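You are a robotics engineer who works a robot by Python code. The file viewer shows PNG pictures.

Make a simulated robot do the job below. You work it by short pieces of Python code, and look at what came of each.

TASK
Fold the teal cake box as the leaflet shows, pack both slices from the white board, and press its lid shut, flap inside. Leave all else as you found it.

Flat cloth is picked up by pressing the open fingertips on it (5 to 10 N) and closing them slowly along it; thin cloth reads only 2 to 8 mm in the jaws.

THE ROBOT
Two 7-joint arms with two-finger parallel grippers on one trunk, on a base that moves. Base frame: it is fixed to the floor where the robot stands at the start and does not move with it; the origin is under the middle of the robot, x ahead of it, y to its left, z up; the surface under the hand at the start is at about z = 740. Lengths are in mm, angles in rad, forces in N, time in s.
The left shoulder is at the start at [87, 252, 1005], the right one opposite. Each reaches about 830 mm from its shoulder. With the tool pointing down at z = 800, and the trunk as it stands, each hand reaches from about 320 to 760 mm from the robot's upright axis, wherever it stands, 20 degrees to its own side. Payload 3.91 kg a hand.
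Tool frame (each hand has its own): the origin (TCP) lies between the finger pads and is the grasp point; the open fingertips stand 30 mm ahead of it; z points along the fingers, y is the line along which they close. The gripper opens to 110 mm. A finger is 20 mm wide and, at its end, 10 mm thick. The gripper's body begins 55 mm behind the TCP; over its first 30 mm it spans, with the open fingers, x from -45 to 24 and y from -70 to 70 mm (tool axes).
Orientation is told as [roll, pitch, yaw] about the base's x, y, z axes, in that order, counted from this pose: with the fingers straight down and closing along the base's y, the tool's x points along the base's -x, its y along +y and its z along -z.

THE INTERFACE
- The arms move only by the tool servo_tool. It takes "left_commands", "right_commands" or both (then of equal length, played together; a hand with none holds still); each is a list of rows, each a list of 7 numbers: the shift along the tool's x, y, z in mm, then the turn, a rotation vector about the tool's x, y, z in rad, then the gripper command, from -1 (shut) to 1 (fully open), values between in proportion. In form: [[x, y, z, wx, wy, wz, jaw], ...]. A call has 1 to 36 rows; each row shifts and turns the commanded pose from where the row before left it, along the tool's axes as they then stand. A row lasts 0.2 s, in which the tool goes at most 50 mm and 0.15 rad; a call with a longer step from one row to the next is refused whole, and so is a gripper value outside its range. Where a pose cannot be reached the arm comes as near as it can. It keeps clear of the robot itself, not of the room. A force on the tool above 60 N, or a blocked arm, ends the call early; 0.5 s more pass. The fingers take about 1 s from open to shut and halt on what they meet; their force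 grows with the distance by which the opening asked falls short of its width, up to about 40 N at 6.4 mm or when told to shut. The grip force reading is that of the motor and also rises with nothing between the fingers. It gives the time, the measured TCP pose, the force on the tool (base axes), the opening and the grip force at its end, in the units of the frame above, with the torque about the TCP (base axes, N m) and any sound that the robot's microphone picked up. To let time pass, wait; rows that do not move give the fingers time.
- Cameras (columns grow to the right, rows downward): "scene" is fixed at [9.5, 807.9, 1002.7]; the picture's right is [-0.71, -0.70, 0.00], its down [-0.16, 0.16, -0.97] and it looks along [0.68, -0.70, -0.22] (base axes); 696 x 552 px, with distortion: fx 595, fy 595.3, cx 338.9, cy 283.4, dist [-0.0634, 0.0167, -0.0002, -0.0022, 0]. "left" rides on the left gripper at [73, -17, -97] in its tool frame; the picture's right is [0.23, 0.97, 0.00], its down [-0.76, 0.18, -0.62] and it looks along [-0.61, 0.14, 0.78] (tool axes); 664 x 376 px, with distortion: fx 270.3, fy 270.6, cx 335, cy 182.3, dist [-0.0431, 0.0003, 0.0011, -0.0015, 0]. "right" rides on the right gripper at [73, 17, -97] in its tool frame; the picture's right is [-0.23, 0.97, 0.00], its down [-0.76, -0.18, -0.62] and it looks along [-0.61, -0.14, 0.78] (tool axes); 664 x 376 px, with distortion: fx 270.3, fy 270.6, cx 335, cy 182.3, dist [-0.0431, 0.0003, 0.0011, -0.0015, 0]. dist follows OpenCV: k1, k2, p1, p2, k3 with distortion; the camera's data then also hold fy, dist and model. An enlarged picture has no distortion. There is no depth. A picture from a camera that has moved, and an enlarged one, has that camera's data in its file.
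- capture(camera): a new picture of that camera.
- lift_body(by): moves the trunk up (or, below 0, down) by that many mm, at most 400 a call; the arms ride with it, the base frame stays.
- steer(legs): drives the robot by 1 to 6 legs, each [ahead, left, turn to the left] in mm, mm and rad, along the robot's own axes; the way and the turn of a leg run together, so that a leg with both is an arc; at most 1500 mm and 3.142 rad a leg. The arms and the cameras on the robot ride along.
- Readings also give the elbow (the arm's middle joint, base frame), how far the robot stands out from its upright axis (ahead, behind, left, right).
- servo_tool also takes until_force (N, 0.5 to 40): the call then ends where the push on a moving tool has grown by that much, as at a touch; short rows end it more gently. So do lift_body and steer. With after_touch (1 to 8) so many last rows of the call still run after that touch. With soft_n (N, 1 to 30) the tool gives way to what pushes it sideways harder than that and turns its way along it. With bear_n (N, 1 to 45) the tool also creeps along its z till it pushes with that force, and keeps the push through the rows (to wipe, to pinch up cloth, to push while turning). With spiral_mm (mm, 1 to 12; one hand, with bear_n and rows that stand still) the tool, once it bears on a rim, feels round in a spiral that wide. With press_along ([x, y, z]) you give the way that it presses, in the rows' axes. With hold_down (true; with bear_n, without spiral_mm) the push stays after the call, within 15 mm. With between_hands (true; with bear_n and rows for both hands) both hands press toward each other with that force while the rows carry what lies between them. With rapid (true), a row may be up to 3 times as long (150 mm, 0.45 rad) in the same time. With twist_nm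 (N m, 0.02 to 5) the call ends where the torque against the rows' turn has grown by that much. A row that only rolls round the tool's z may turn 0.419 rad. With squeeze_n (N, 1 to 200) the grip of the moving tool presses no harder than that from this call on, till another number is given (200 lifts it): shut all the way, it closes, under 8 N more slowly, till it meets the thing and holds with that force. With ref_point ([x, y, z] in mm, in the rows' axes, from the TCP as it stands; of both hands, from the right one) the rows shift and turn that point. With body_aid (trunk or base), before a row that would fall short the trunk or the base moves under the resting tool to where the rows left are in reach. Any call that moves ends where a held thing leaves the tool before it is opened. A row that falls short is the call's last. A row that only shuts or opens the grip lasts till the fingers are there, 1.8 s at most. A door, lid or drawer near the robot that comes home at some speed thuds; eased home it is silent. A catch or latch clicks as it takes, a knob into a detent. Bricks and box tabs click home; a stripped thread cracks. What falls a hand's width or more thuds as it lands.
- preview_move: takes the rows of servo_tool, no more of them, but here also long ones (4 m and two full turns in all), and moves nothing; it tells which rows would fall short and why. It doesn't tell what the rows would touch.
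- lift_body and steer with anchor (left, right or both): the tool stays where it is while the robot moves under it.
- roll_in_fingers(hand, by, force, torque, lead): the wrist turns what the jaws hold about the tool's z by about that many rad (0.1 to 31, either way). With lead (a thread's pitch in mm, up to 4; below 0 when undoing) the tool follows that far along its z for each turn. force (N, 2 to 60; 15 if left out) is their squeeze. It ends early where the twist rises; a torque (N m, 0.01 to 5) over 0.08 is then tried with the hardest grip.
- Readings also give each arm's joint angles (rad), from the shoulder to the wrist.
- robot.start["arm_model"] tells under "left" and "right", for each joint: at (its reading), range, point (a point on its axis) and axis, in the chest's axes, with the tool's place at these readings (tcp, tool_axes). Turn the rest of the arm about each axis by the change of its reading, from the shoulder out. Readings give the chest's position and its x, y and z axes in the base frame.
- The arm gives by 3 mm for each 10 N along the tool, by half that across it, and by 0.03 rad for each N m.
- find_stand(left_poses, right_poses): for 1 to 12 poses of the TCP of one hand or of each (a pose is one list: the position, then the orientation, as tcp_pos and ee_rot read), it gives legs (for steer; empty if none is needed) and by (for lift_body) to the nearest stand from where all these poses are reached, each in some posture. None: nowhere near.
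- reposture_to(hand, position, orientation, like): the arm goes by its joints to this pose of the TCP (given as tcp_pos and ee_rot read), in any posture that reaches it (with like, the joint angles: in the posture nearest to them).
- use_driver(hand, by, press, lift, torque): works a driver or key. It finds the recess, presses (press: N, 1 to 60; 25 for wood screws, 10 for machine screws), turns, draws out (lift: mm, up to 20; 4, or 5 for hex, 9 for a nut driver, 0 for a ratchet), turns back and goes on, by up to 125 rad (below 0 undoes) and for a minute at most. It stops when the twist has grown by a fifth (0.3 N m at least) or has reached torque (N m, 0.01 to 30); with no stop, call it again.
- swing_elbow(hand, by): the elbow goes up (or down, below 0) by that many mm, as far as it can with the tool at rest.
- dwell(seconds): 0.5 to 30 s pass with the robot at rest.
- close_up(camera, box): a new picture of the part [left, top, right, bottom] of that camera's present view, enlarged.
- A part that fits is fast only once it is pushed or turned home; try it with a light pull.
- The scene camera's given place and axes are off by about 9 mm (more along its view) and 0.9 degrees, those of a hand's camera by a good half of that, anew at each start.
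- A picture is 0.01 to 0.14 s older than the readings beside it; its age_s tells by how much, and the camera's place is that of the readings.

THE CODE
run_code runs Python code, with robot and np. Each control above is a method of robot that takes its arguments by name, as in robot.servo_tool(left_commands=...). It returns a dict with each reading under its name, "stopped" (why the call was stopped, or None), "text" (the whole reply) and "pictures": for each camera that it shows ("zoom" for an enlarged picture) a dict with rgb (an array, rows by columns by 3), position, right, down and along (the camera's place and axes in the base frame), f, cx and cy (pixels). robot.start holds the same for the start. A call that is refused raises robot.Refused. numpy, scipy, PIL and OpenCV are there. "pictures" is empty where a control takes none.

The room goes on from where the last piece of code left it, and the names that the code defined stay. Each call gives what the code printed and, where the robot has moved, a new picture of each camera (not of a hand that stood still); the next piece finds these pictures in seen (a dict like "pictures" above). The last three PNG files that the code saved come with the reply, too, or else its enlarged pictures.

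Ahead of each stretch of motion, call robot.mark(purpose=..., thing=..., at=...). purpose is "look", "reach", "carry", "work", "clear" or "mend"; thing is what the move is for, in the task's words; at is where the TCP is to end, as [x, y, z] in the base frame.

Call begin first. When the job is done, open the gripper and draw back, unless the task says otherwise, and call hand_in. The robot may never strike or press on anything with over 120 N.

Request:
begin()

```text
The code runs in /workdir/runs/start0.
clock: 0.0
left_tcp_pos: [554.1, 181.1, 981.4]
left_ee_rot: [0.0, 0.0, 0.0]
left_force: [-0.5, -0.2, 0.2]
left_wrist_torque: [0.01, 0.01, 0.0]
left_gripper_width: 109.8
left_finger_force: 0.1
left_joint angles: [2.265, 0.548, -1.171, 1.543, -1.513, 2.011, -2.119]
left_elbow: [381.6, 401.8, 1040.0]
right_tcp_pos: [548.9, -237.4, 897.2]
right_ee_rot: [-0.001, -0.001, 0.001]
right_force: [-0.6, 0.3, -0.2]
right_wrist_torque: [0.01, 0.02, 0.02]
right_gripper_width: 110.2
right_finger_force: 0.1
right_joint angles: [1.969, 0.684, -1.004, 1.689, 1.438, -2.011, 0.927]
right_elbow: [356.0, -441.0, 960.6]
trunk travel left (down, up): [-265.0, 250.0]
robot x, y, heading: [-0.8, -2.6, 0.004]
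stands out: [605.0, 320.0, 480.0, 523.0]
chest position: [69.9, -0.1, 1016.5]
chest axes: [[0.8146, 0.0, -0.58], [0.0, 1.0, 0.0], [0.58, 0.0, 0.8146]]
at 0 s; pictures: scene, right, left
```

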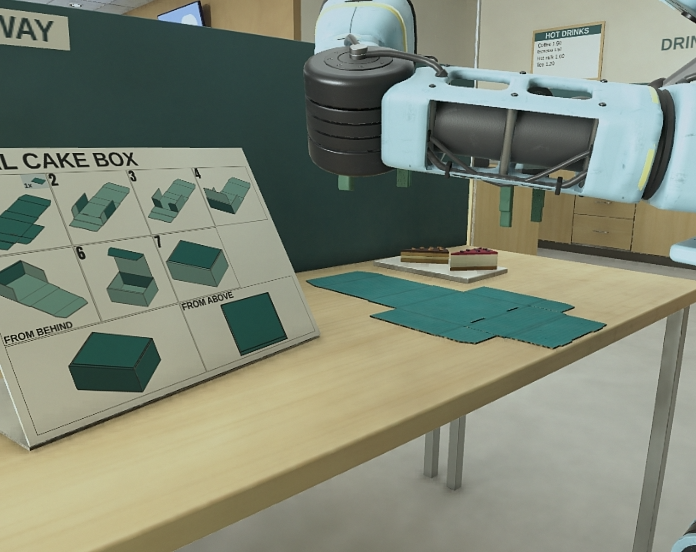

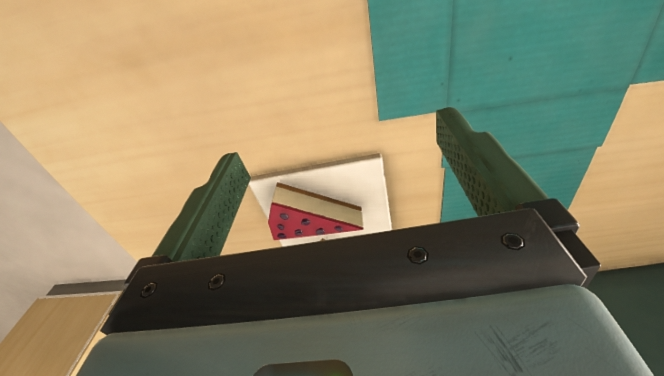

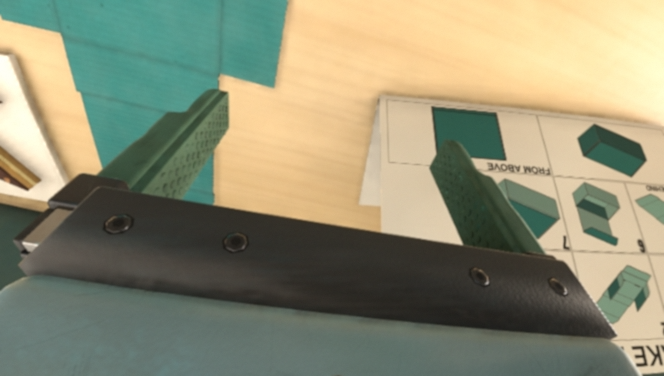

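```python
import cv2, json
from PIL import Image
def save(p,name): Image.fromarray(p['rgb']).save(name)
print(robot.start.keys())
for c,p in robot.start['pictures'].items():
    print(c,{k:v for k,v in p.items() if k!='rgb'})
print(robot.start['arm_model'])
z1=robot.close_up(camera='scene',box=[0,140,150,260]); save(z1['pictures']['zoom'],'z1.png')
z2=robot.close_up(camera='scene',box=[130,140,290,260]); save(z2['pictures']['zoom'],'z2.png')
z3=robot.close_up(camera='scene',box=[0,225,165,350]); save(z3['pictures']['zoom'],'z3.png')
print(z1['text'],{k:v for k,v in z1['pictures']['zoom'].items() if k!='rgb'},z1['pictures']['zoom']['rgb'].shape)
```

```text
dict_keys(['stopped', 'text', 'clock', 'left_tcp_pos', 'left_ee_rot', 'left_force', 'left_wrist_torque', 'left_gripper_width', 'left_finger_force', 'left_joint angles', 'left_elbow', 'right_tcp_pos', 'right_ee_rot', 'right_force', 'right_wrist_torque', 'right_gripper_width', 'right_finger_force', 'right_joint angles', 'right_elbow', 'trunk travel left (down, up)', 'robot x, y, heading', 'stands out', 'chest position', 'chest axes', 'pictures', 'arm_model'])
scene {'position': array([   9.5,  807.9, 1002.7]), 'right': array([-0.7147, -0.6995,  0.    ]), 'down': array([-0.1563,  0.1597, -0.9747]), 'along': array([ 0.6818, -0.6966, -0.2235]), 'f': 595.0, 'cx': 338.9, 'cy': 283.4, 'fy': 595.3, 'dist': array([-0.0634,  0.0167, -0.0002, -0.0022,  0.    ]), 'model': 'radial', 'age_s': 0.116}
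right {'position': array([ 476.9, -219.4,  996.5]), 'right': array([ 2.274e-01,  9.738e-01, -6.000e-04]), 'down': array([ 0.7629, -0.1778,  0.6216]), 'along': array([ 0.6051, -0.1418, -0.7834]), 'f': 270.3, 'cx': 335.0, 'cy': 182.3, 'fy': 270.6, 'dist': array([-0.0431,  0.0003,  0.0011, -0.0015,  0.    ]), 'model': 'radial', 'age_s': 0.12}
left {'position': array([ 479.1,  164. , 1079.7]), 'right': array([-2.276e-01,  9.737e-01,  8.000e-04]), 'down': array([0.7621, 0.1777, 0.6227]), 'along': array([ 0.6062,  0.1423, -0.7825]), 'f': 270.3, 'cx': 335.0, 'cy': 182.3, 'fy': 270.6, 'dist': array([-0.0431,  0.0003,  0.0011, -0.0015,  0.    ]), 'model': 'radial', 'age_s': 0.103}
{'left': {'at': [2.26456, 0.54751, -1.17146, 1.54374, -1.51268, 2.00992, -2.11918], 'range': [[-1.15192, 2.96706], [-0.40143, 2.56563], [-2.56563, 2.56563], [0.03491, 2.51327], [-2.86234, 2.86234], [-2.00713, 2.00713], [-3.00197, 3.00197]], 'point': [[20.0, 182.0, 0.0], [20.0, 252.0, 0.0], [85.5, 304.0, 54.5], [242.1, 401.6, 199.9], [275.2, 342.0, 276.7], [304.0, 180.6, 406.3], [335.9, 180.6, 361.5]], 'axis': [[0.0, -1.0, 0.0], [-0.6395, 0.0, 0.7688], [-0.6564, -0.5206, -0.546], [0.7448, -0.3319, -0.5789], [-0.1378, 0.7723, -0.6201], [0.6951, 0.5214, 0.4949], [-0.58, 0.0001, 0.8146]], 'slides': [False, False, False, False, False, False, False], 'tcp': [414.2, 180.6, 251.5], 'tool_axes': [[-0.8146, -0.0002, -0.58], [-0.0001, 1.0, -0.0002], [0.58, -0.0001, -0.8146]]}, 'right': {'at': [1.96856, 0.68487, -1.00322, 1.68948, 1.43815, -2.00992, 0.92694], 'range': [[-1.15192, 2.96706], [-0.40143, 2.56563], [-2.56563, 2.56563], [0.03491, 2.51327], [-2.86234, 2.86234], [-2.00713, 2.00713], [-3.00197, 3.00197]], 'point': [[20.0, -182.0, 0.0], [20.0, -252.0, 0.0], [91.3, -315.2, 29.9], [266.2, -442.9, 120.9], [307.8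, -388.3, 197.4], [348.9, -237.2, 335.6], [380.8, -237.2, 290.8]], 'axis': [[0.0, -1.0, 0.0], [0.3873, 0.0, -0.9219], [0.7141, -0.6325, 0.3], [-0.6401, -0.4164, 0.6457], [0.1969, 0.7234, 0.6617], [0.6514, -0.6009, 0.4631], [0.5794, 0.0, -0.815]], 'slides': [False, False, False, False, False, False, False], 'tcp': [459.0, -237.2, 180.8], 'tool_axes': [[-0.815, 0.0008, -0.5794], [0.0007, 1.0, 0.0005], [0.5794, 0.0, -0.815]]}}
4.47 times; it has an f, cx and cy of its own {'position': array([   9.5,  807.9, 1002.7]), 'right': array([-0.7147, -0.6995,  0.    ]), 'down': array([-0.1563,  0.1597, -0.9747]), 'along': array([ 0.6818, -0.6966, -0.2235]), 'f': 2662.0, 'cx': 1544.5, 'cy': 654.1, 'age_s': 0.116} (549, 696, 3)
at 0 s; pictures: z1.png, z2.png, z3.png
```

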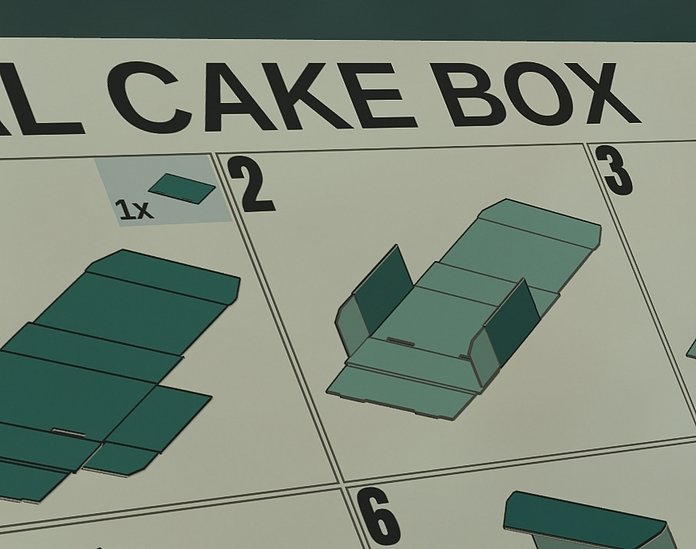

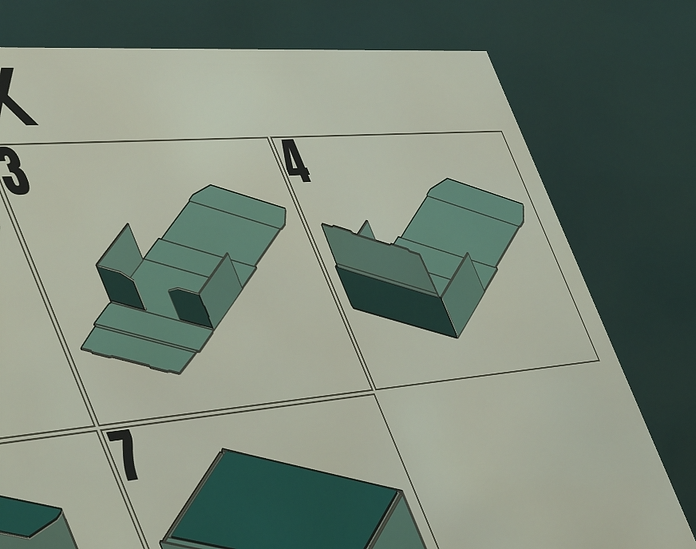

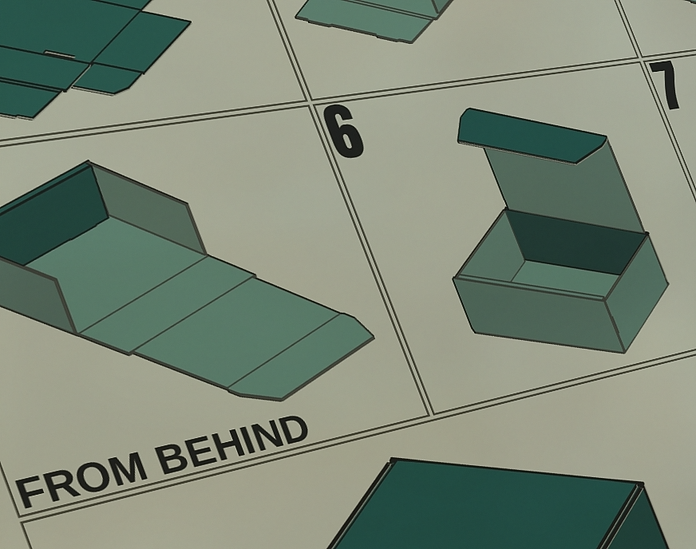

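```python
def zoom(cam,box,name):
    z=robot.close_up(camera=cam,box=box)['pictures']['zoom']; save(z,name); return z
z4=zoom('scene',[140,220,330,370],'z4.png')
z5=zoom('scene',[295,220,475,360],'z5.png')
z6=zoom('scene',[440,230,620,370],'z6.png')
```

```text
at 0 s; pictures: z4.png, z5.png, z6.png
```

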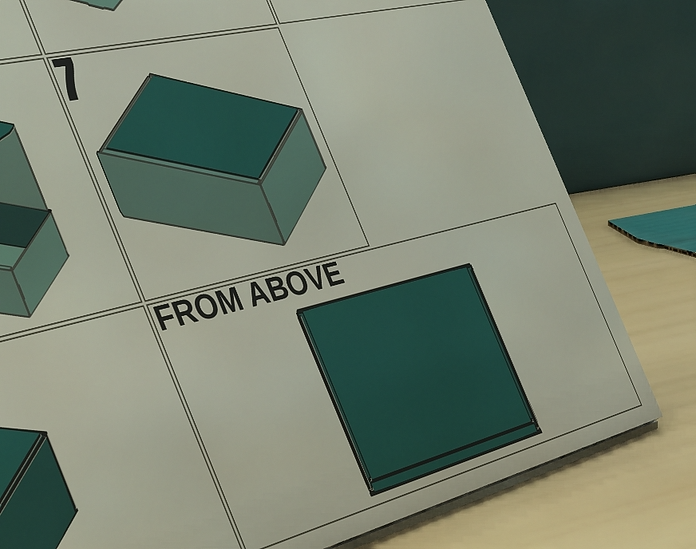

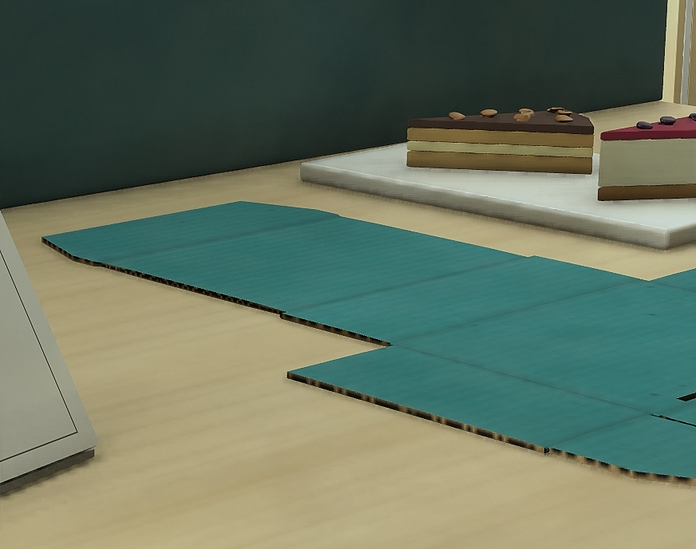

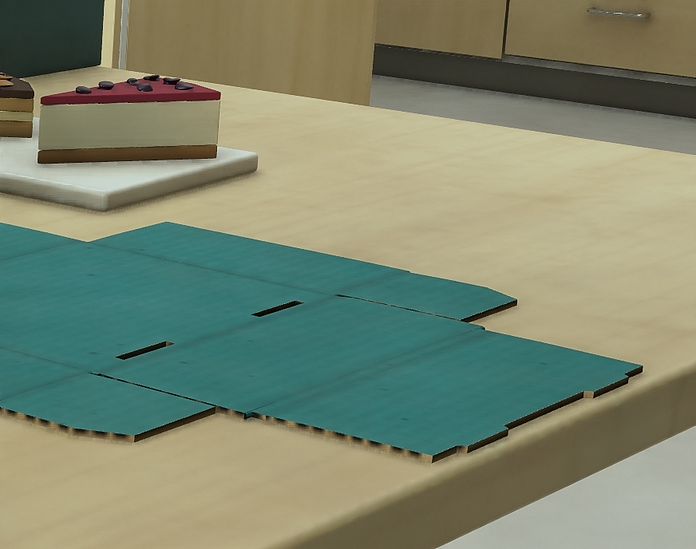

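```python
from scipy.spatial.transform import Rotation as Rot
def camR(p): return np.array([p['right'],p['down'],p['along']])
def camK(p): return np.array([[p['f'],0,p['cx']],[0,p.get('fy',p['f']),p['cy']],[0,0,1.]])
def proj(p,X):
    X=np.asarray(X,float); sh=X.shape[:-1]
    c=(X.reshape(-1,3)-p['position'])@camR(p).T
    x=c[:,0]/c[:,2]; y=c[:,1]/c[:,2]
    d=p.get('dist',None)
    if d is not None:
        k1,k2,p1,p2,k3=d; r2=x*x+y*y
        bad=r2>4
        f=1+k1*r2+k2*r2**2+k3*r2**3
        x,y=x*f+2*p1*x*y+p2*(r2+2*x*x), y*f+p1*(r2+2*y*y)+2*p2*x*y
        x[bad]=1e3
    u=np.stack([p['f']*x+p['cx'],p.get('fy',p['f'])*y+p['cy']],-1)
    u[c[:,2]<=0]=-1e4
    return u.reshape(sh+(2,))
def ray(p,uv):
    d=p.get('dist',None)
    n=cv2.undistortPoints(np.array([[uv]],float),camK(p),None if d is None else np.array(d,float))[0,0]
    v=camR(p).T@np.array([n[0],n[1],1.]); return v/np.linalg.norm(v)
def unp(p,uv,z):
    r=ray(p,uv); return p['position']+r*(z-p['position'][2])/r[2]
def tri(lst):
    A=np.zeros((3,3));b=np.zeros(3)
    for p,uv in lst:
        r=ray(p,uv);M=np.eye(3)-np.outer(r,r);A+=M;b+=M@p['position']
    X=np.linalg.solve(A,b)
    return X,[np.round(proj(p,X)-uv,1) for p,uv in lst]
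def ortho(p,x0,x1,y0,y1,z,s=1.5,grid=50):
    # up = +x, left = +y
    H=int((x1-x0)*s);W=int((y1-y0)*s)
    xs=x1-np.arange(H)/s; ys=y1-np.arange(W)/s
    X,Y=np.meshgrid(xs,ys,indexing='ij')
    u=proj(p,np.stack([X,Y,np.full_like(X,z)],-1)).astype(np.float32)
    im=cv2.remap(p['rgb'],u[...,0],u[...,1],cv2.INTER_CUBIC).copy()
    if grid:
        for x in range(int(np.ceil(x0/grid)*grid),int(x1)+1,grid):
            r=int(round((x1-x)*s)); cv2.line(im,(0,r),(8,r),(255,0,0),1); cv2.putText(im,str(x),(9,r+4),0,0.4,(255,0,0),1)
            for y in range(int(np.ceil(y0/grid)*grid),int(y1)+1,grid):
                c=int(round((y1-y)*s)); cv2.drawMarker(im,(c,r),(255,0,0),cv2.MARKER_CROSS,5,1)
        for y in range(int(np.ceil(y0/grid)*grid),int(y1)+1,grid):
            c=int(round((y1-y)*s)); cv2.putText(im,str(y),(c-14,12),0,0.4,(255,0,0),1)
    return im
S0=robot.start['pictures']
for c in S0: Image.fromarray(ortho(S0[c],280,880,-380,320,743,s=1.4)).save(f'o_{c}.png')
```

```text
at 0 s; pictures: o_scene.png, o_right.png, o_left.png
```

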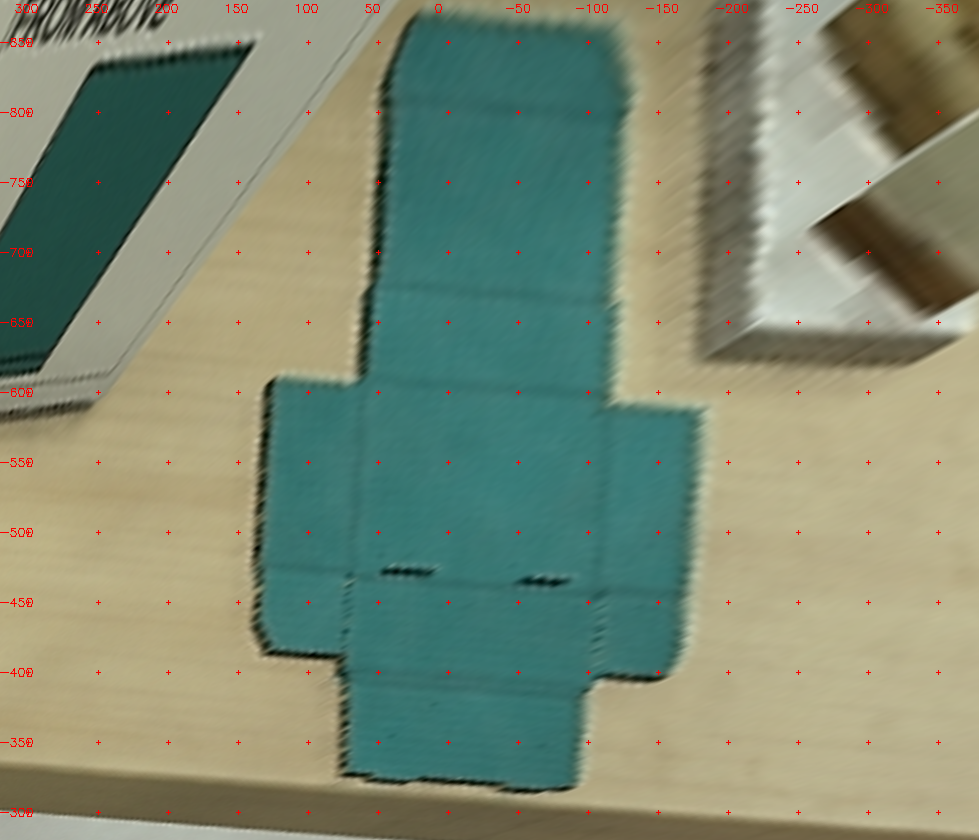

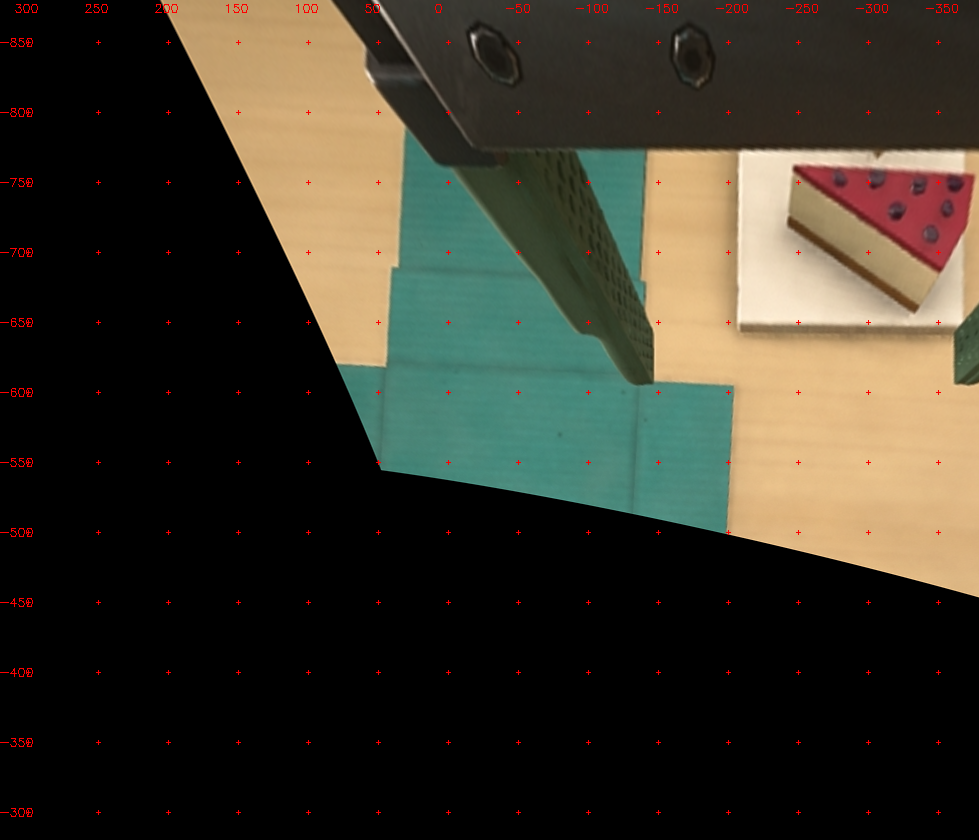

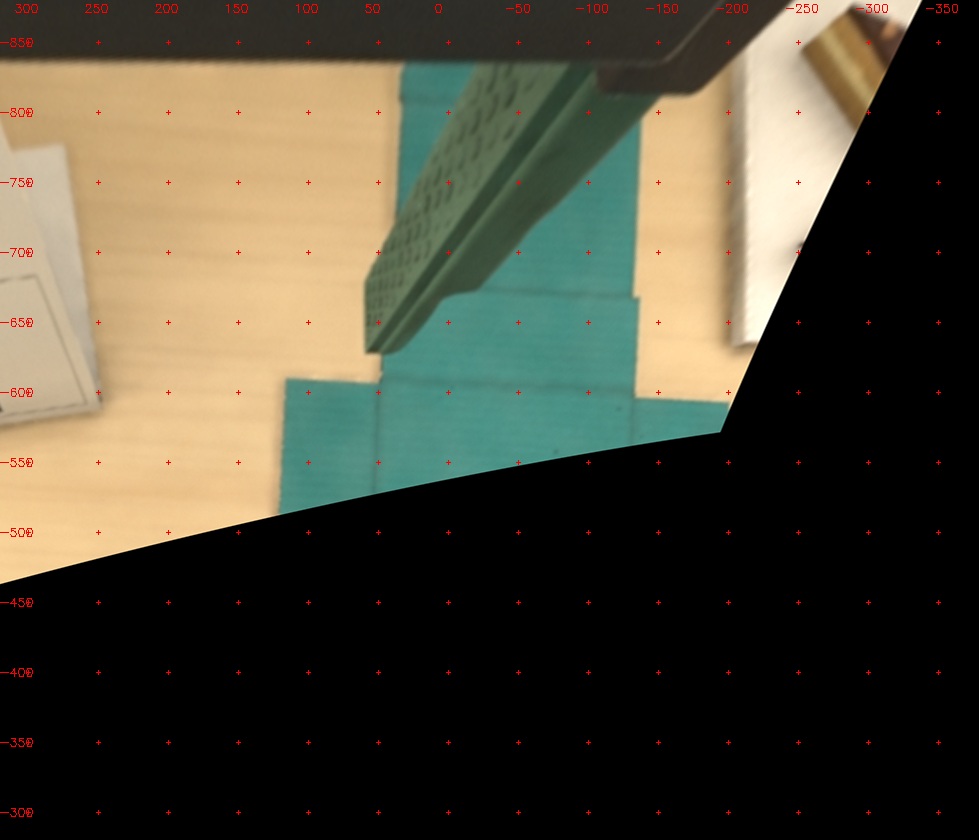

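```python
fa=zoom('right',[190,135,300,197],'z1.png')
fb=zoom('right',[400,90,510,152],'z2.png')
fc=zoom('scene',[470,165,580,250],'z3.png')
```

```text
at 0 s; pictures: z1.png, z2.png, z3.png
```

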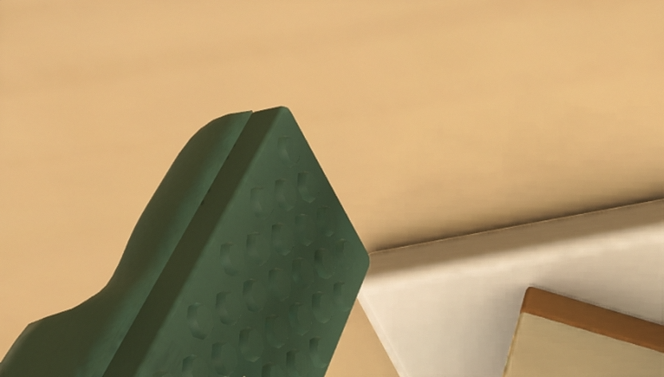

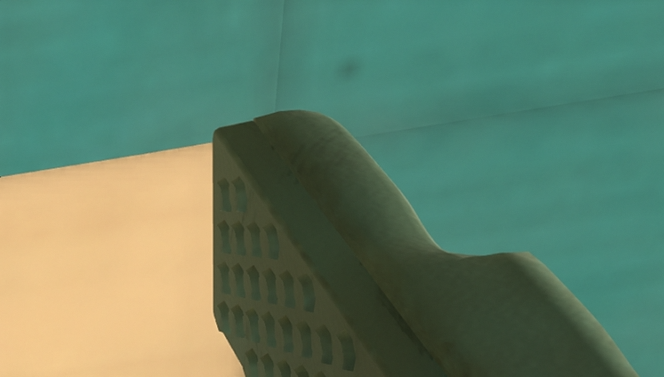

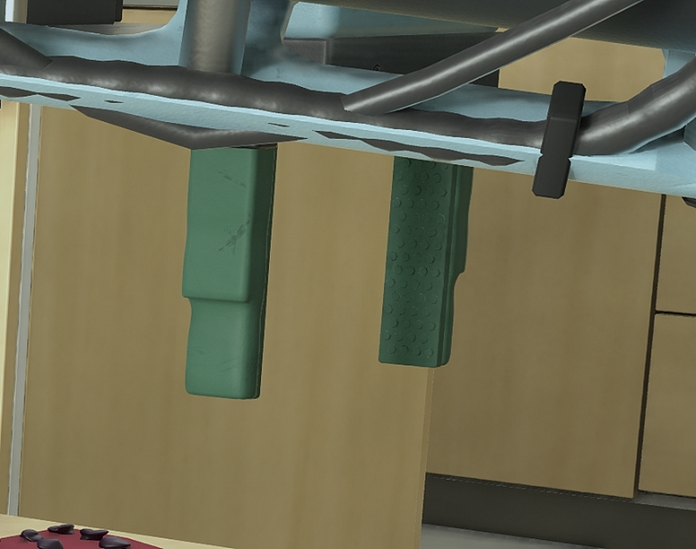

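```python
fd=zoom('left',[160,78,270,140],'z1.png')
fe=zoom('left',[395,125,505,187],'z2.png')
ff=zoom('scene',[320,140,430,225],'z3.png')
```

```text
at 0 s; pictures: z1.png, z2.png, z3.png
```

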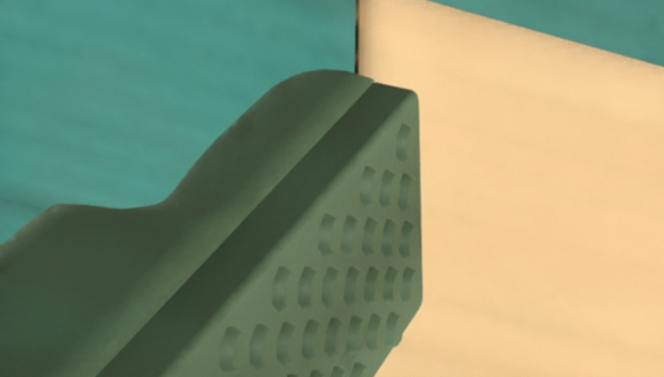

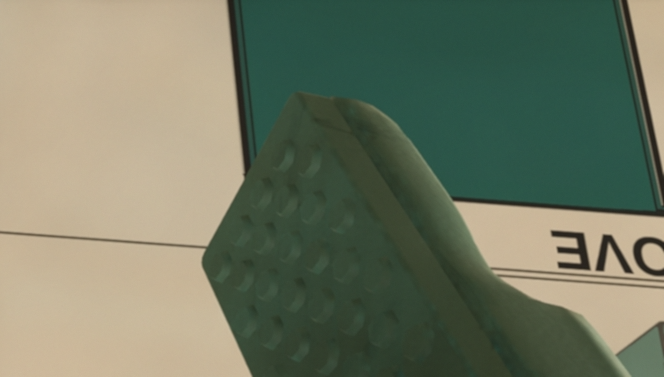

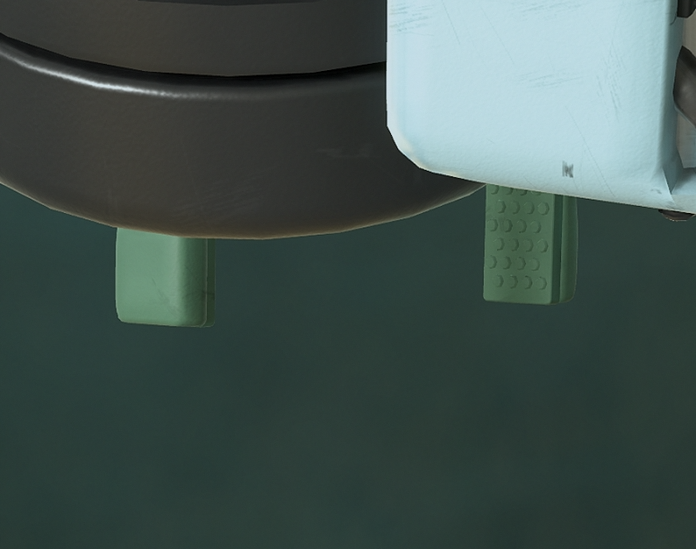

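```python
ga=zoom('right',[350,85,500,170],'z1.png')
gb=zoom('right',[514,70,664,155],'z2.png')
gc=zoom('left',[0,0,300,170],'z3.png')
```

```text
at 0 s; pictures: z1.png, z2.png, z3.png
```

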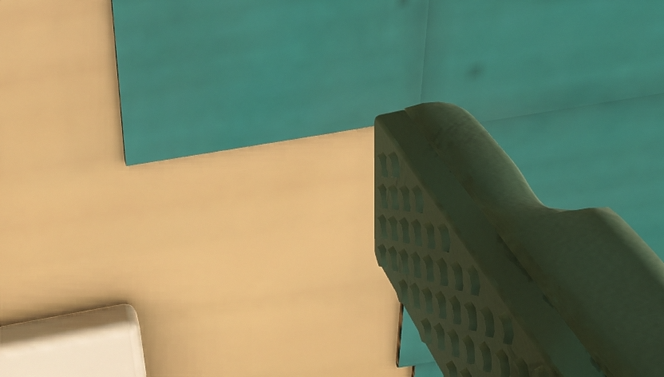

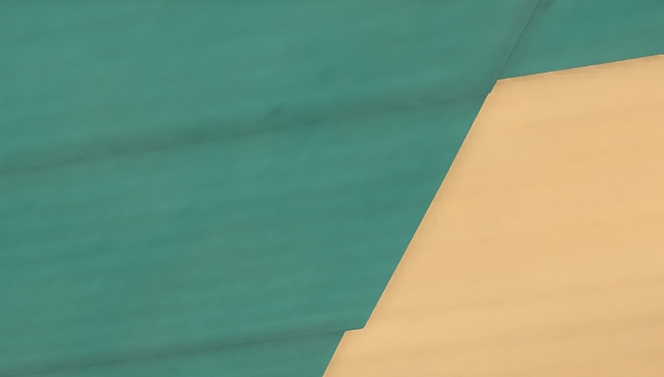

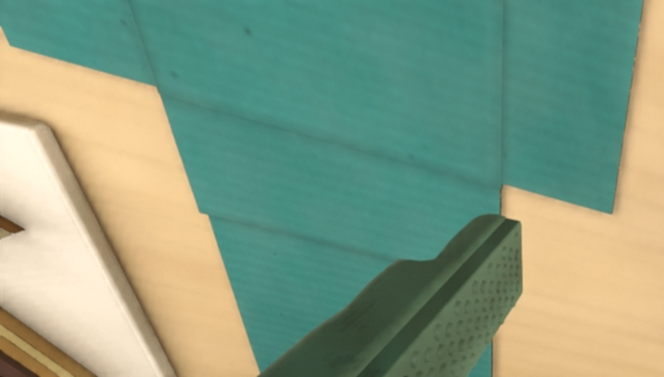

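```python
from scipy.optimize import least_squares
R0=np.diag([-1.,1,-1])
def rpy2R(r): return Rot.from_euler('xyz',r).as_matrix()@R0
def R2rpy(R): return Rot.from_matrix(R@R0.T).as_euler('xyz')
def pose(st,h): return np.array(st[h+'_tcp_pos'],float),rpy2R(st[h+'_ee_rot'])
CAL={c:np.zeros(6) for c in ['scene','left','right']}
def corr(p,cam,cal=None):
    v=(cal or CAL)[cam]; R=camR(p); U,_,Vt=np.linalg.svd(R); R=U@Vt
    q=dict(p); q['position']=p['position']+R.T@v[:3]
    R2=Rot.from_rotvec(v[3:]).as_matrix().T@R
    q['right'],q['down'],q['along']=R2; return q
st0=robot.start
def tp(st,h,v):
    P,R=pose(st,h); return P+R@np.array(v,float)
known=[('right',fa,(288,105),tp(st0,'right',[10,-55,30])),('right',fa,(371,259),tp(st0,'right',[-10,-55,30])),
('right',fb,(213,127),tp(st0,'right',[10,55,30])),('right',fb,(213,322),tp(st0,'right',[-10,55,30])),
('left',fd,(419,91),tp(st0,'left',[10,-55,30])),('left',fd,(423,303),tp(st0,'left',[-10,-55,30])),
('left',fe,(295,91),tp(st0,'left',[10,55,30])),('left',fe,(201,261),tp(st0,'left',[-10,55,30])),
('scene',fc,(378,362),tp(st0,'right',[-10,-55,30])),('scene',fc,(438,366),tp(st0,'right',[10,-55,30])),('scene',fc,(260,398),tp(st0,'right',[10,55,30])),
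('scene',ff,(483,301),tp(st0,'left',[-10,-55,30])),('scene',ff,(551,305),tp(st0,'left',[10,-55,30])),('scene',ff,(215,326),tp(st0,'left',[10,55,30]))]
for c,p,uv,X in known: print(c,uv,np.round(proj(p,X)))
plane={'A':[('right',ga,(127,164)),('left',gc,(10,45)),('scene',z6,(166,222))],
'B':[('left',gc,(612,213)),('scene',z5,(288,372))],
'C':[('right',gb,(498,80)),('left',gc,(504,184)),('scene',z5,(390,346))],
'D':[('right',gb,(363,328)),('scene',z5,(281,313))],
'E':[('right',ga,(400,366)),('left',gc,(200,212)),('scene',z5,(533,256))],
's1':[('right',ga,(476,71)),('left',gc,(176,74))],
's2':[('left',gc,(248,31)),('scene',z6,(92,275))]}
def bundle(hprior=(743,5)):
    names=list(plane); cams=list(CAL)
    x0=np.concatenate([CAL[c] for c in cams]+[[hprior[0]]]+[unp(plane[n][0][1],plane[n][0][2],743)[:2] for n in names])
    def res(x,show=False):
        cal={c:x[6*i:6*i+6] for i,c in enumerate(cams)}; h=x[18]; r=[[(h-hprior[0])/hprior[1]]]
        for c in cams:
            s=1 if c=='scene' else .55
            r.append(cal[c]/(s*np.array([6,6,10,.011,.011,.011])))
        for c,p,uv,X in known:
            d=np.linalg.norm(X-p['position']); e=proj(corr(p,c,cal),X)-uv
            r.append(e/np.hypot(1.5,0.4*p['f']/d))
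            if show: print('k',c,np.round(e,1))
        for i,n in enumerate(names):
            X=np.r_[x[19+2*i:21+2*i],h]
            for c,p,uv in plane[n]:
                e=proj(corr(p,c,cal),X)-uv; r.append(e/np.hypot(1.0,p['f']*0.0007))
                if show: print(n,c,np.round(e,1),np.round(X,1))
        return np.concatenate(r)
    s=least_squares(res,x0,x_scale='jac'); res(s.x,True)
    sd=np.sqrt(np.diag(np.linalg.inv(s.jac.T@s.jac)))
    for i,c in enumerate(cams): CAL[c]=s.x[6*i:6*i+6]; print(c,np.round(CAL[c],4),np.round(sd[6*i:6*i+6],4))
    print('h',s.x[18],sd[18],sd[19:23])
np.set_printoptions(suppress=True,linewidth=160)
bundle()
```

```text
right (288, 105) [259.  71.]
right (371, 259) [350. 240.]
right (213, 127) [209.  86.]
right (213, 322) [210. 288.]
left (419, 91) [436. 189.]
left (423, 303) [438. 389.]
left (295, 91) [230. 161.]
left (201, 261) [142. 323.]
scene (378, 362) [367. 342.]
scene (438, 366) [426. 347.]
scene (260, 398) [254. 378.]
scene (483, 301) [468. 281.]
scene (551, 305) [536. 285.]
scene (215, 326) [205. 308.]
k right [-1.6 -3. ]
k right [3. 6.]
k right [-1.4 -2.3]
k right [-1.3 -2.3]
k left [ 1.9 -4.2]
k left [1.6 5.3]
k left [ 0.5 -4.2]
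k left [-3.3  3.9]
k scene [-0.1 -0.9]
k scene [-1.4  1. ]
k scene [ 3.1 -0.2]
k scene [-2.4 -1.1]
k scene [-2.7 -0.4]
k scene [3.7 0.4]
A right [-0.2  0.1] [ 602.7 -203.3  740.5]
A left [ 0.3 -0.2] [ 602.7 -203.3  740.5]
A scene [0.1 0.3] [ 602.7 -203.3  740.5]
B left [0.  0.2] [620.1 115.1 740.5]
B scene [0.3 0.5] [620.1 115.1 740.5]
C right [0.5 0.8] [617.1  49.5 740.5]
C left [0.2 0. ] [617.1  49.5 740.5]
C scene [ 3.  -0.6] [617.1  49.5 740.5]
D right [-0.4 -0.6] [688.8  44.8 740.5]
D scene [-1.7  0.5] [688.8  44.8 740.5]
E right [-0.1 -0.1] [ 678.4 -138.8  740.5]
E left [0.2 0.1] [ 678.4 -138.8  740.5]
E scene [ 0.4 -0.4] [ 678.4 -138.8  740.5]
s1 right [ 0.3 -0.1] [ 598.  -123.1  740.5]
s1 left [-0.5  0.3] [ 598.  -123.1  740.5]
s2 left [-0.4 -0.4] [567.6 -78.2 740.5]
s2 scene [-2.1  1.2] [567.6 -78.2 740.5]
scene [ 2.6292 -4.0792 -7.949  -0.0021 -0.0055 -0.0106] [2.1929 2.5046 4.5109 0.0028 0.0028 0.0027]
left [-1.1176  5.6256  9.2638  0.0001 -0.0079 -0.0017] [0.4011 0.5262 0.4608 0.0034 0.0022 0.0017]
right [-1.6172 -2.2635 -3.1621  0.0012  0.0012  0.0004] [0.5578 0.6513 0.5197 0.0039 0.0031 0.002 ]
h 740.4513857953772 0.8716793503258677 [0.72996432 0.48147284 0.95384357 0.69006024]
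at 0 s; pictures: none, as the robot has not moved
```

```python
def mosaic(cam,x0,x1,y0,y1,z,s=3,tile=100,grid=50):
    base=robot.capture(camera=cam)['pictures'][cam]
    Hh,Ww=base['rgb'].shape[:2]
    u=proj(corr(base,cam),np.array([[x,y,z] for x in np.linspace(x0,x1,12) for y in np.linspace(y0,y1,12)]))
    u=u[np.abs(u).max(1)<3000]
    l,t=np.maximum(u.min(0)-2,0); r,b=np.minimum(u.max(0)+2,[Ww,Hh])
    out=None; th=tile*Hh/Ww
    for a in np.arange(l,r,tile*.85):
        for c in np.arange(t,b,th*.85):
            a2=min(a,Ww-tile);c2=min(c,Hh-th)
            zz=corr(robot.close_up(camera=cam,box=[int(a2),int(c2),int(a2+tile),int(c2+th)])['pictures']['zoom'],cam)
            im=ortho(zz,x0,x1,y0,y1,z,s,0)
            m=dict(zz); m['rgb']=np.zeros_like(zz['rgb']); m['rgb'][4:-4,4:-4]=255
            mk=ortho(m,x0,x1,y0,y1,z,s,0)[...,0]>250
            if out is None: out=np.zeros_like(im)
            out[mk]=im[mk]
    return out
M=mosaic('scene',300,900,-220,150,740.5,s=2.5,tile=116)
Image.fromarray(M[650:]).save('z1.png'); Image.fromarray(M[:850]).save('z2.png')
for n,uv in dict(innerL=(432,456),tabL1=(468,446),tabL2=(508,430),tabR1=(593,390),tabR2=(629,376),innerR=(643,365),rimL=(247,413),earLin=(216,406),earLout=(135,434),earRin=(463,317),earRout=(518,298),slotL1=(116,356),slotL2=(166,341),slotL3=(175,343),slotL4=(124,359),slotR1=(252,314),slotR2=(295,301),slotR3=(304,302),cutL=(92,373),cutR=(336,294),rimR=(487,327),sideRnear=(410,271)).items():
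    print(n,np.round(unp(corr(z6,'scene'),uv,740.5),1))
for n,uv in dict(flapL=(42,237),flapR=(243,201),sideLnear=(546,448),lidL=(103,264),lidR=(337,214)).items():
    print(n,np.round(unp(corr(z5,'scene'),uv,740.5),1))
```

```text
innerL [336.5  51.9 740.5]
tabL1 [332.3  31.5 740.5]
tabL2 [330.    2.4 740.5]
tabR1 [327.9 -71.9 740.5]
tabR2 [ 325.4 -101.9  740.5]
innerR [ 327.4 -122.   740.5]
rimL [409.   55.7 740.5]
earLin [421.8  56.7 740.5]
earLout [425.2 109.  740.5]
earRin [ 412.3 -138.8  740.5]
earRout [ 409.2 -189.   740.5]
slotL1 [486.1  26.7 740.5]
slotL2 [483.6  -8.2 740.5]
slotL3 [479.3  -8.3 740.5]
slotL4 [481.4  28.  740.5]
slotR1 [480.1 -74.1 740.5]
slotR2 [ 477.7 -108.6  740.5]
slotR3 [ 474.  -110.   740.5]
cutL [479.6  54.6 740.5]
cutR [ 470.7 -133.9  740.5]
rimR [ 397.7 -130.7  740.5]
sideRnear [ 466.7 -199.9  740.5]
flapL [882.6  17.7 740.5]
flapR [ 873.8 -128.7  740.5]
sideLnear [483.8 120.9 740.5]
lidL [815.9  36.6 740.5]
lidR [ 814.  -141.5  740.5]
at 0 s; pictures: z1.png, z2.png
```

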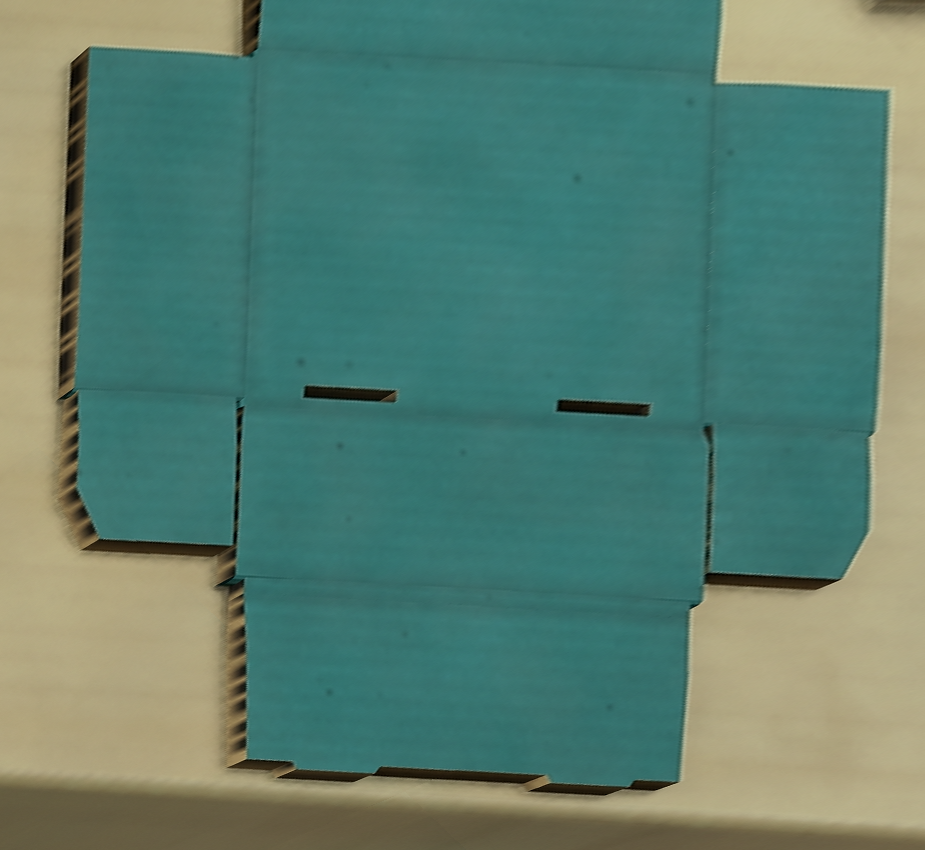

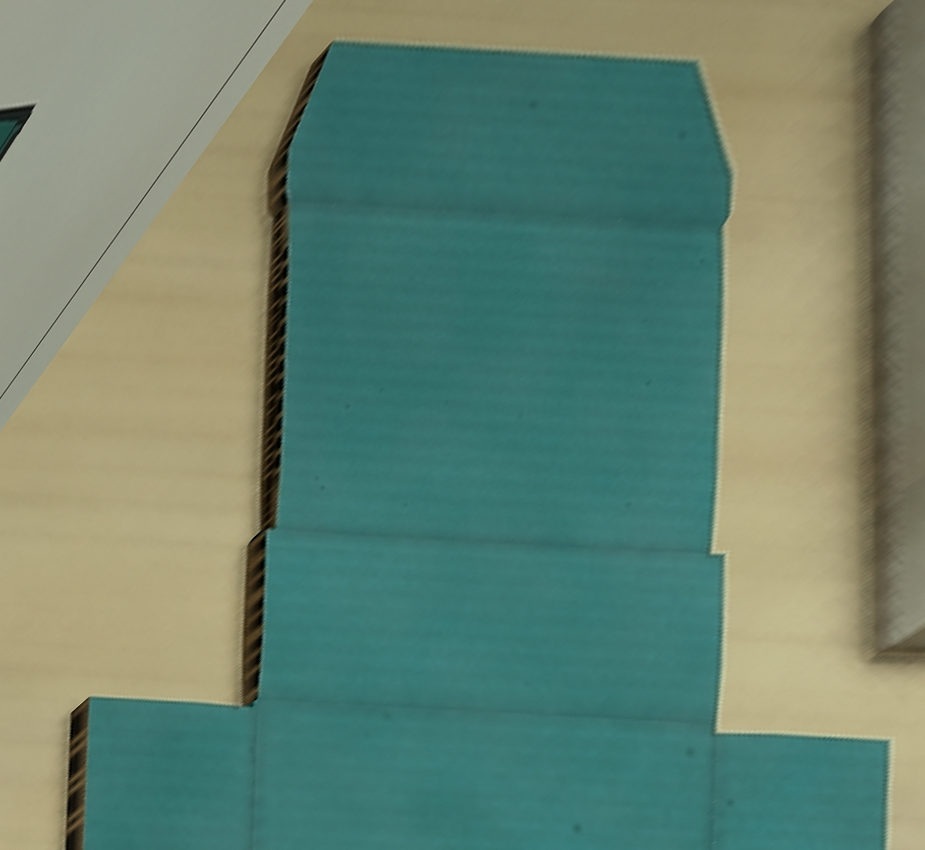

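```python
from scipy.spatial.transform import Slerp
ST=dict(robot.start)
def Rz(a): return Rot.from_euler('z',a).as_matrix()
def Ry(a): return Rot.from_euler('y',a).as_matrix()
def Rx(a): return Rot.from_euler('x',a).as_matrix()
rad=np.radians
BO=np.array([543.5,-41.0,738.0]); BY=-0.05
def B(u,v,w): return BO+Rz(BY)@np.array([u,v,w],float)
def toB(X): return Rz(BY).T@(np.asarray(X)-BO)
def ori(yaw=0,lu=0,lv=0):
    "yaw deg in box frame; wrist leaning toward +u / +v by deg"
    return Rz(BY)@Rot.from_rotvec([-rad(lv),rad(lu),0]).as_matrix()@Rz(rad(yaw))@R0
def jaw(w): return float(np.clip(w/55.-1,-1,1))
def tipP(X,R,pt=(0,0,30)): return np.asarray(X)-R@np.array(pt,float)
def rows_from(P,R,poses):
    out=[]
    for P2,R2,w in poses:
        out.append([*map(float,R.T@(P2-P)),*map(float,Rot.from_matrix(R.T@R2).as_rotvec()),jaw(w)]); P,R=P2,R2
    return out
def prev(L=None,Rr=None):
    kw={}
    if L: kw['left_commands']=rows_from(*pose(ST,'left'),L)
    if Rr: kw['right_commands']=rows_from(*pose(ST,'right'),Rr)
    r=robot.preview_move(**kw); return r
def T(u,v,w,yaw=0,lu=0,lv=0,g=0,pt=(0,0,30)):
    R=ori(yaw,lu,lv); return (tipP(B(u,v,w),R,pt),R,g)
r=prev([T(0,172,1,-90),T(0,73,47,-90)],[T(0,-50,3,90,g=50)]*2); print(r)
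r=prev([T(0,172,1,0),T(0,73,47,0)],[T(0,-50,3,90,lv=-15,g=50)]*2); print(r['text'])
r=prev([T(0,172,1,0),T(0,73,47,0)],[T(0,-50,3,0,g=50)]*2); print(r['text'])
```

```text
{'stopped': None, 'text': 'left hand would fall short: row 1, 2 (row 1: joint 7 at its end (1 is at the shoulder); short by 90.0 mm and 0.681 rad; another posture of the arm reaches the last pose; with body_aid the robot looks for a place from which the rows are in reach)', 'left hand would fall short': 'row 1, 2 (row 1: joint 7 at its end (1 is at the shoulder); short by 90.0 mm and 0.681 rad; another posture of the arm reaches the last pose; with body_aid the robot looks for a place from which the rows are in reach)', 'pictures': {}}
every row is in reach
every row is in reach
at 0 s; pictures: scene
```

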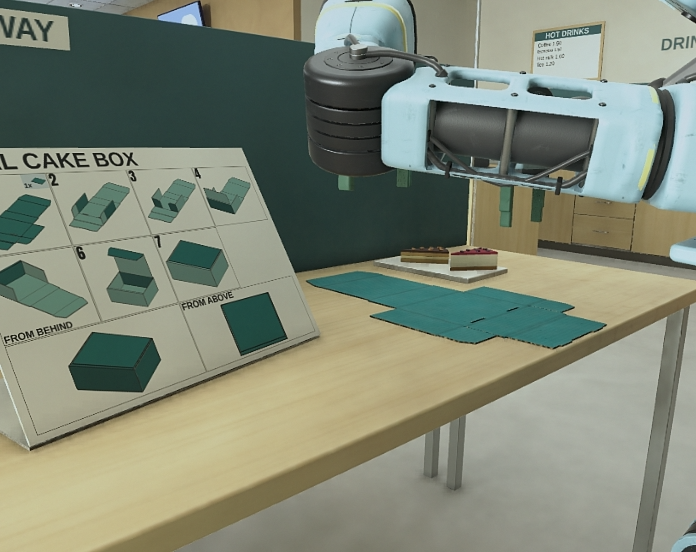

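```python
for dv in [0,60,100,120,140]:
    r=prev([T(0,172,1,0),T(0,-50+dv,3,0)],[T(0,-50,3,0,g=0)]*2); print(dv,r['text'][:200])
for pos in [(0,172,1),(0,73,47),(50,50,3),(-110,60,20),(-210,30,1)]:
    print(pos,[(y,prev([T(*pos,y)])['text'][:5]) for y in [-90,-75,-60,-45,0,45,90,135,170]])
for pos in [(0,-172,1),(0,-73,47),(50,-50,3),(-110,-60,20),(-210,-30,1)]:
    print(pos,[(y,prev(None,[T(*pos,y)])['text'][:5]) for y in [-135,-90,-45,0,45,90,135,170]])
AM=robot.start['arm_model']
def fk(h,q,st=None):
    st=st or ST; m=AM[h]; Rr=np.eye(3); t=np.zeros(3); pts=[]
    for i in range(7):
        p=np.array(m['point'][i]); a=np.array(m['axis'][i]); a=a/np.linalg.norm(a)
        pts.append(Rr@p+t)
        Ri=Rot.from_rotvec(a*(q[i]-m['at'][i])).as_matrix()
        t=Rr@(p-Ri@p)+t; Rr=Rr@Ri
    C=np.array(st['chest axes']).T; c=np.array(st['chest position'])
    return c+C@(Rr@np.array(m['tcp'])+t), C@Rr@np.array(m['tool_axes']).T, c+np.array(pts)@C.T
print(fk('left',ST['left_joint angles']))
# leaflet stand
sc=corr(S0['scene'],'scene'); lc=corr(S0['left'],'left')
print(unp(sc,(319,338),738),unp(sc,(31,450),738),unp(lc,(380,95),738),unp(lc,(359,204),738))
for z in [900,950,1000,1010,1020]: print(unp(sc,(242,148),z))
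```

```text
0 left hand would fall short: row 2 (row 2: the arm would meet the other arm; short by 82.0 mm and 0.0 rad; another posture of the arm reaches the last pose; with body_aid the robot looks for a place fr
60 left hand would fall short: row 2 (row 2: the arm would meet the other arm; short by 22.0 mm and 0.0 rad; another posture of the arm reaches the last pose; with body_aid the robot looks for a place fr
100 every row is in reach
120 every row is in reach
140 every row is in reach
(0, 172, 1) [(-90, 'left '), (-75, 'left '), (-60, 'left '), (-45, 'every'), (0, 'every'), (45, 'every'), (90, 'every'), (135, 'every'), (170, 'every')]
(0, 73, 47) [(-90, 'left '), (-75, 'left '), (-60, 'every'), (-45, 'every'), (0, 'every'), (45, 'every'), (90, 'every'), (135, 'every'), (170, 'every')]
(50, 50, 3) [(-90, 'left '), (-75, 'left '), (-60, 'left '), (-45, 'every'), (0, 'every'), (45, 'every'), (90, 'every'), (135, 'every'), (170, 'every')]
(-110, 60, 20) [(-90, 'left '), (-75, 'every'), (-60, 'every'), (-45, 'every'), (0, 'every'), (45, 'every'), (90, 'every'), (135, 'every'), (170, 'every')]
(-210, 30, 1) [(-90, 'every'), (-75, 'every'), (-60, 'every'), (-45, 'every'), (0, 'every'), (45, 'every'), (90, 'every'), (135, 'every'), (170, 'every')]
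(0, -172, 1) [(-135, 'right'), (-90, 'every'), (-45, 'every'), (0, 'every'), (45, 'every'), (90, 'every'), (135, 'every'), (170, 'every')]
(0, -73, 47) [(-135, 'right'), (-90, 'every'), (-45, 'every'), (0, 'every'), (45, 'every'), (90, 'every'), (135, 'every'), (170, 'every')]
(50, -50, 3) [(-135, 'right'), (-90, 'every'), (-45, 'every'), (0, 'every'), (45, 'every'), (90, 'every'), (135, 'every'), (170, 'every')]
(-110, -60, 20) [(-135, 'right'), (-90, 'every'), (-45, 'every'), (0, 'every'), (45, 'every'), (90, 'every'), (135, 'every'), (170, 'every')]
(-210, -30, 1) [(-135, 'right'), (-90, 'right'), (-45, 'every'), (0, 'every'), (45, 'every'), (90, 'every'), (135, 'every'), (170, 'every')]
(array([553.299273  , 181.01027474, 981.48635142]), array([[-0.99997182, -0.00164138,  0.00011702],
       [-0.00164388,  0.99999862,  0.00034317],
       [-0.0001176 ,  0.00033805, -0.9999731 ]]), array([[  86.192     ,  181.9       , 1004.9       ],
       [  86.192     ,  251.9       , 1004.9       ],
       [ 171.13005608,  303.94174595, 1011.34116078],
       [ 382.96478629,  401.65086057, 1039.05813982],
       [ 454.52035925,  342.1588267 , 1082.4899234 ],
       [ 553.29214367,  180.92608581, 1171.50241324],
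       [ 553.30031238,  180.95046108, 1116.50633922]]))
[598.19318105 249.25814166 738.        ] [541.23316834 663.26348011 738.        ] [599.84889423 247.46456819 738.        ] [788.44355401 273.83560612 738.        ]
[ 20022.53231782 -13800.27639386    900.        ]
[10792.82284867 -7064.04208776   950.        ]
[1563.11337952 -327.80778167 1000.        ]
[-282.82851431 1019.43907955 1010.        ]
[-2128.77040814  2366.68594077  1020.        ]
at 0 s; pictures: scene
```

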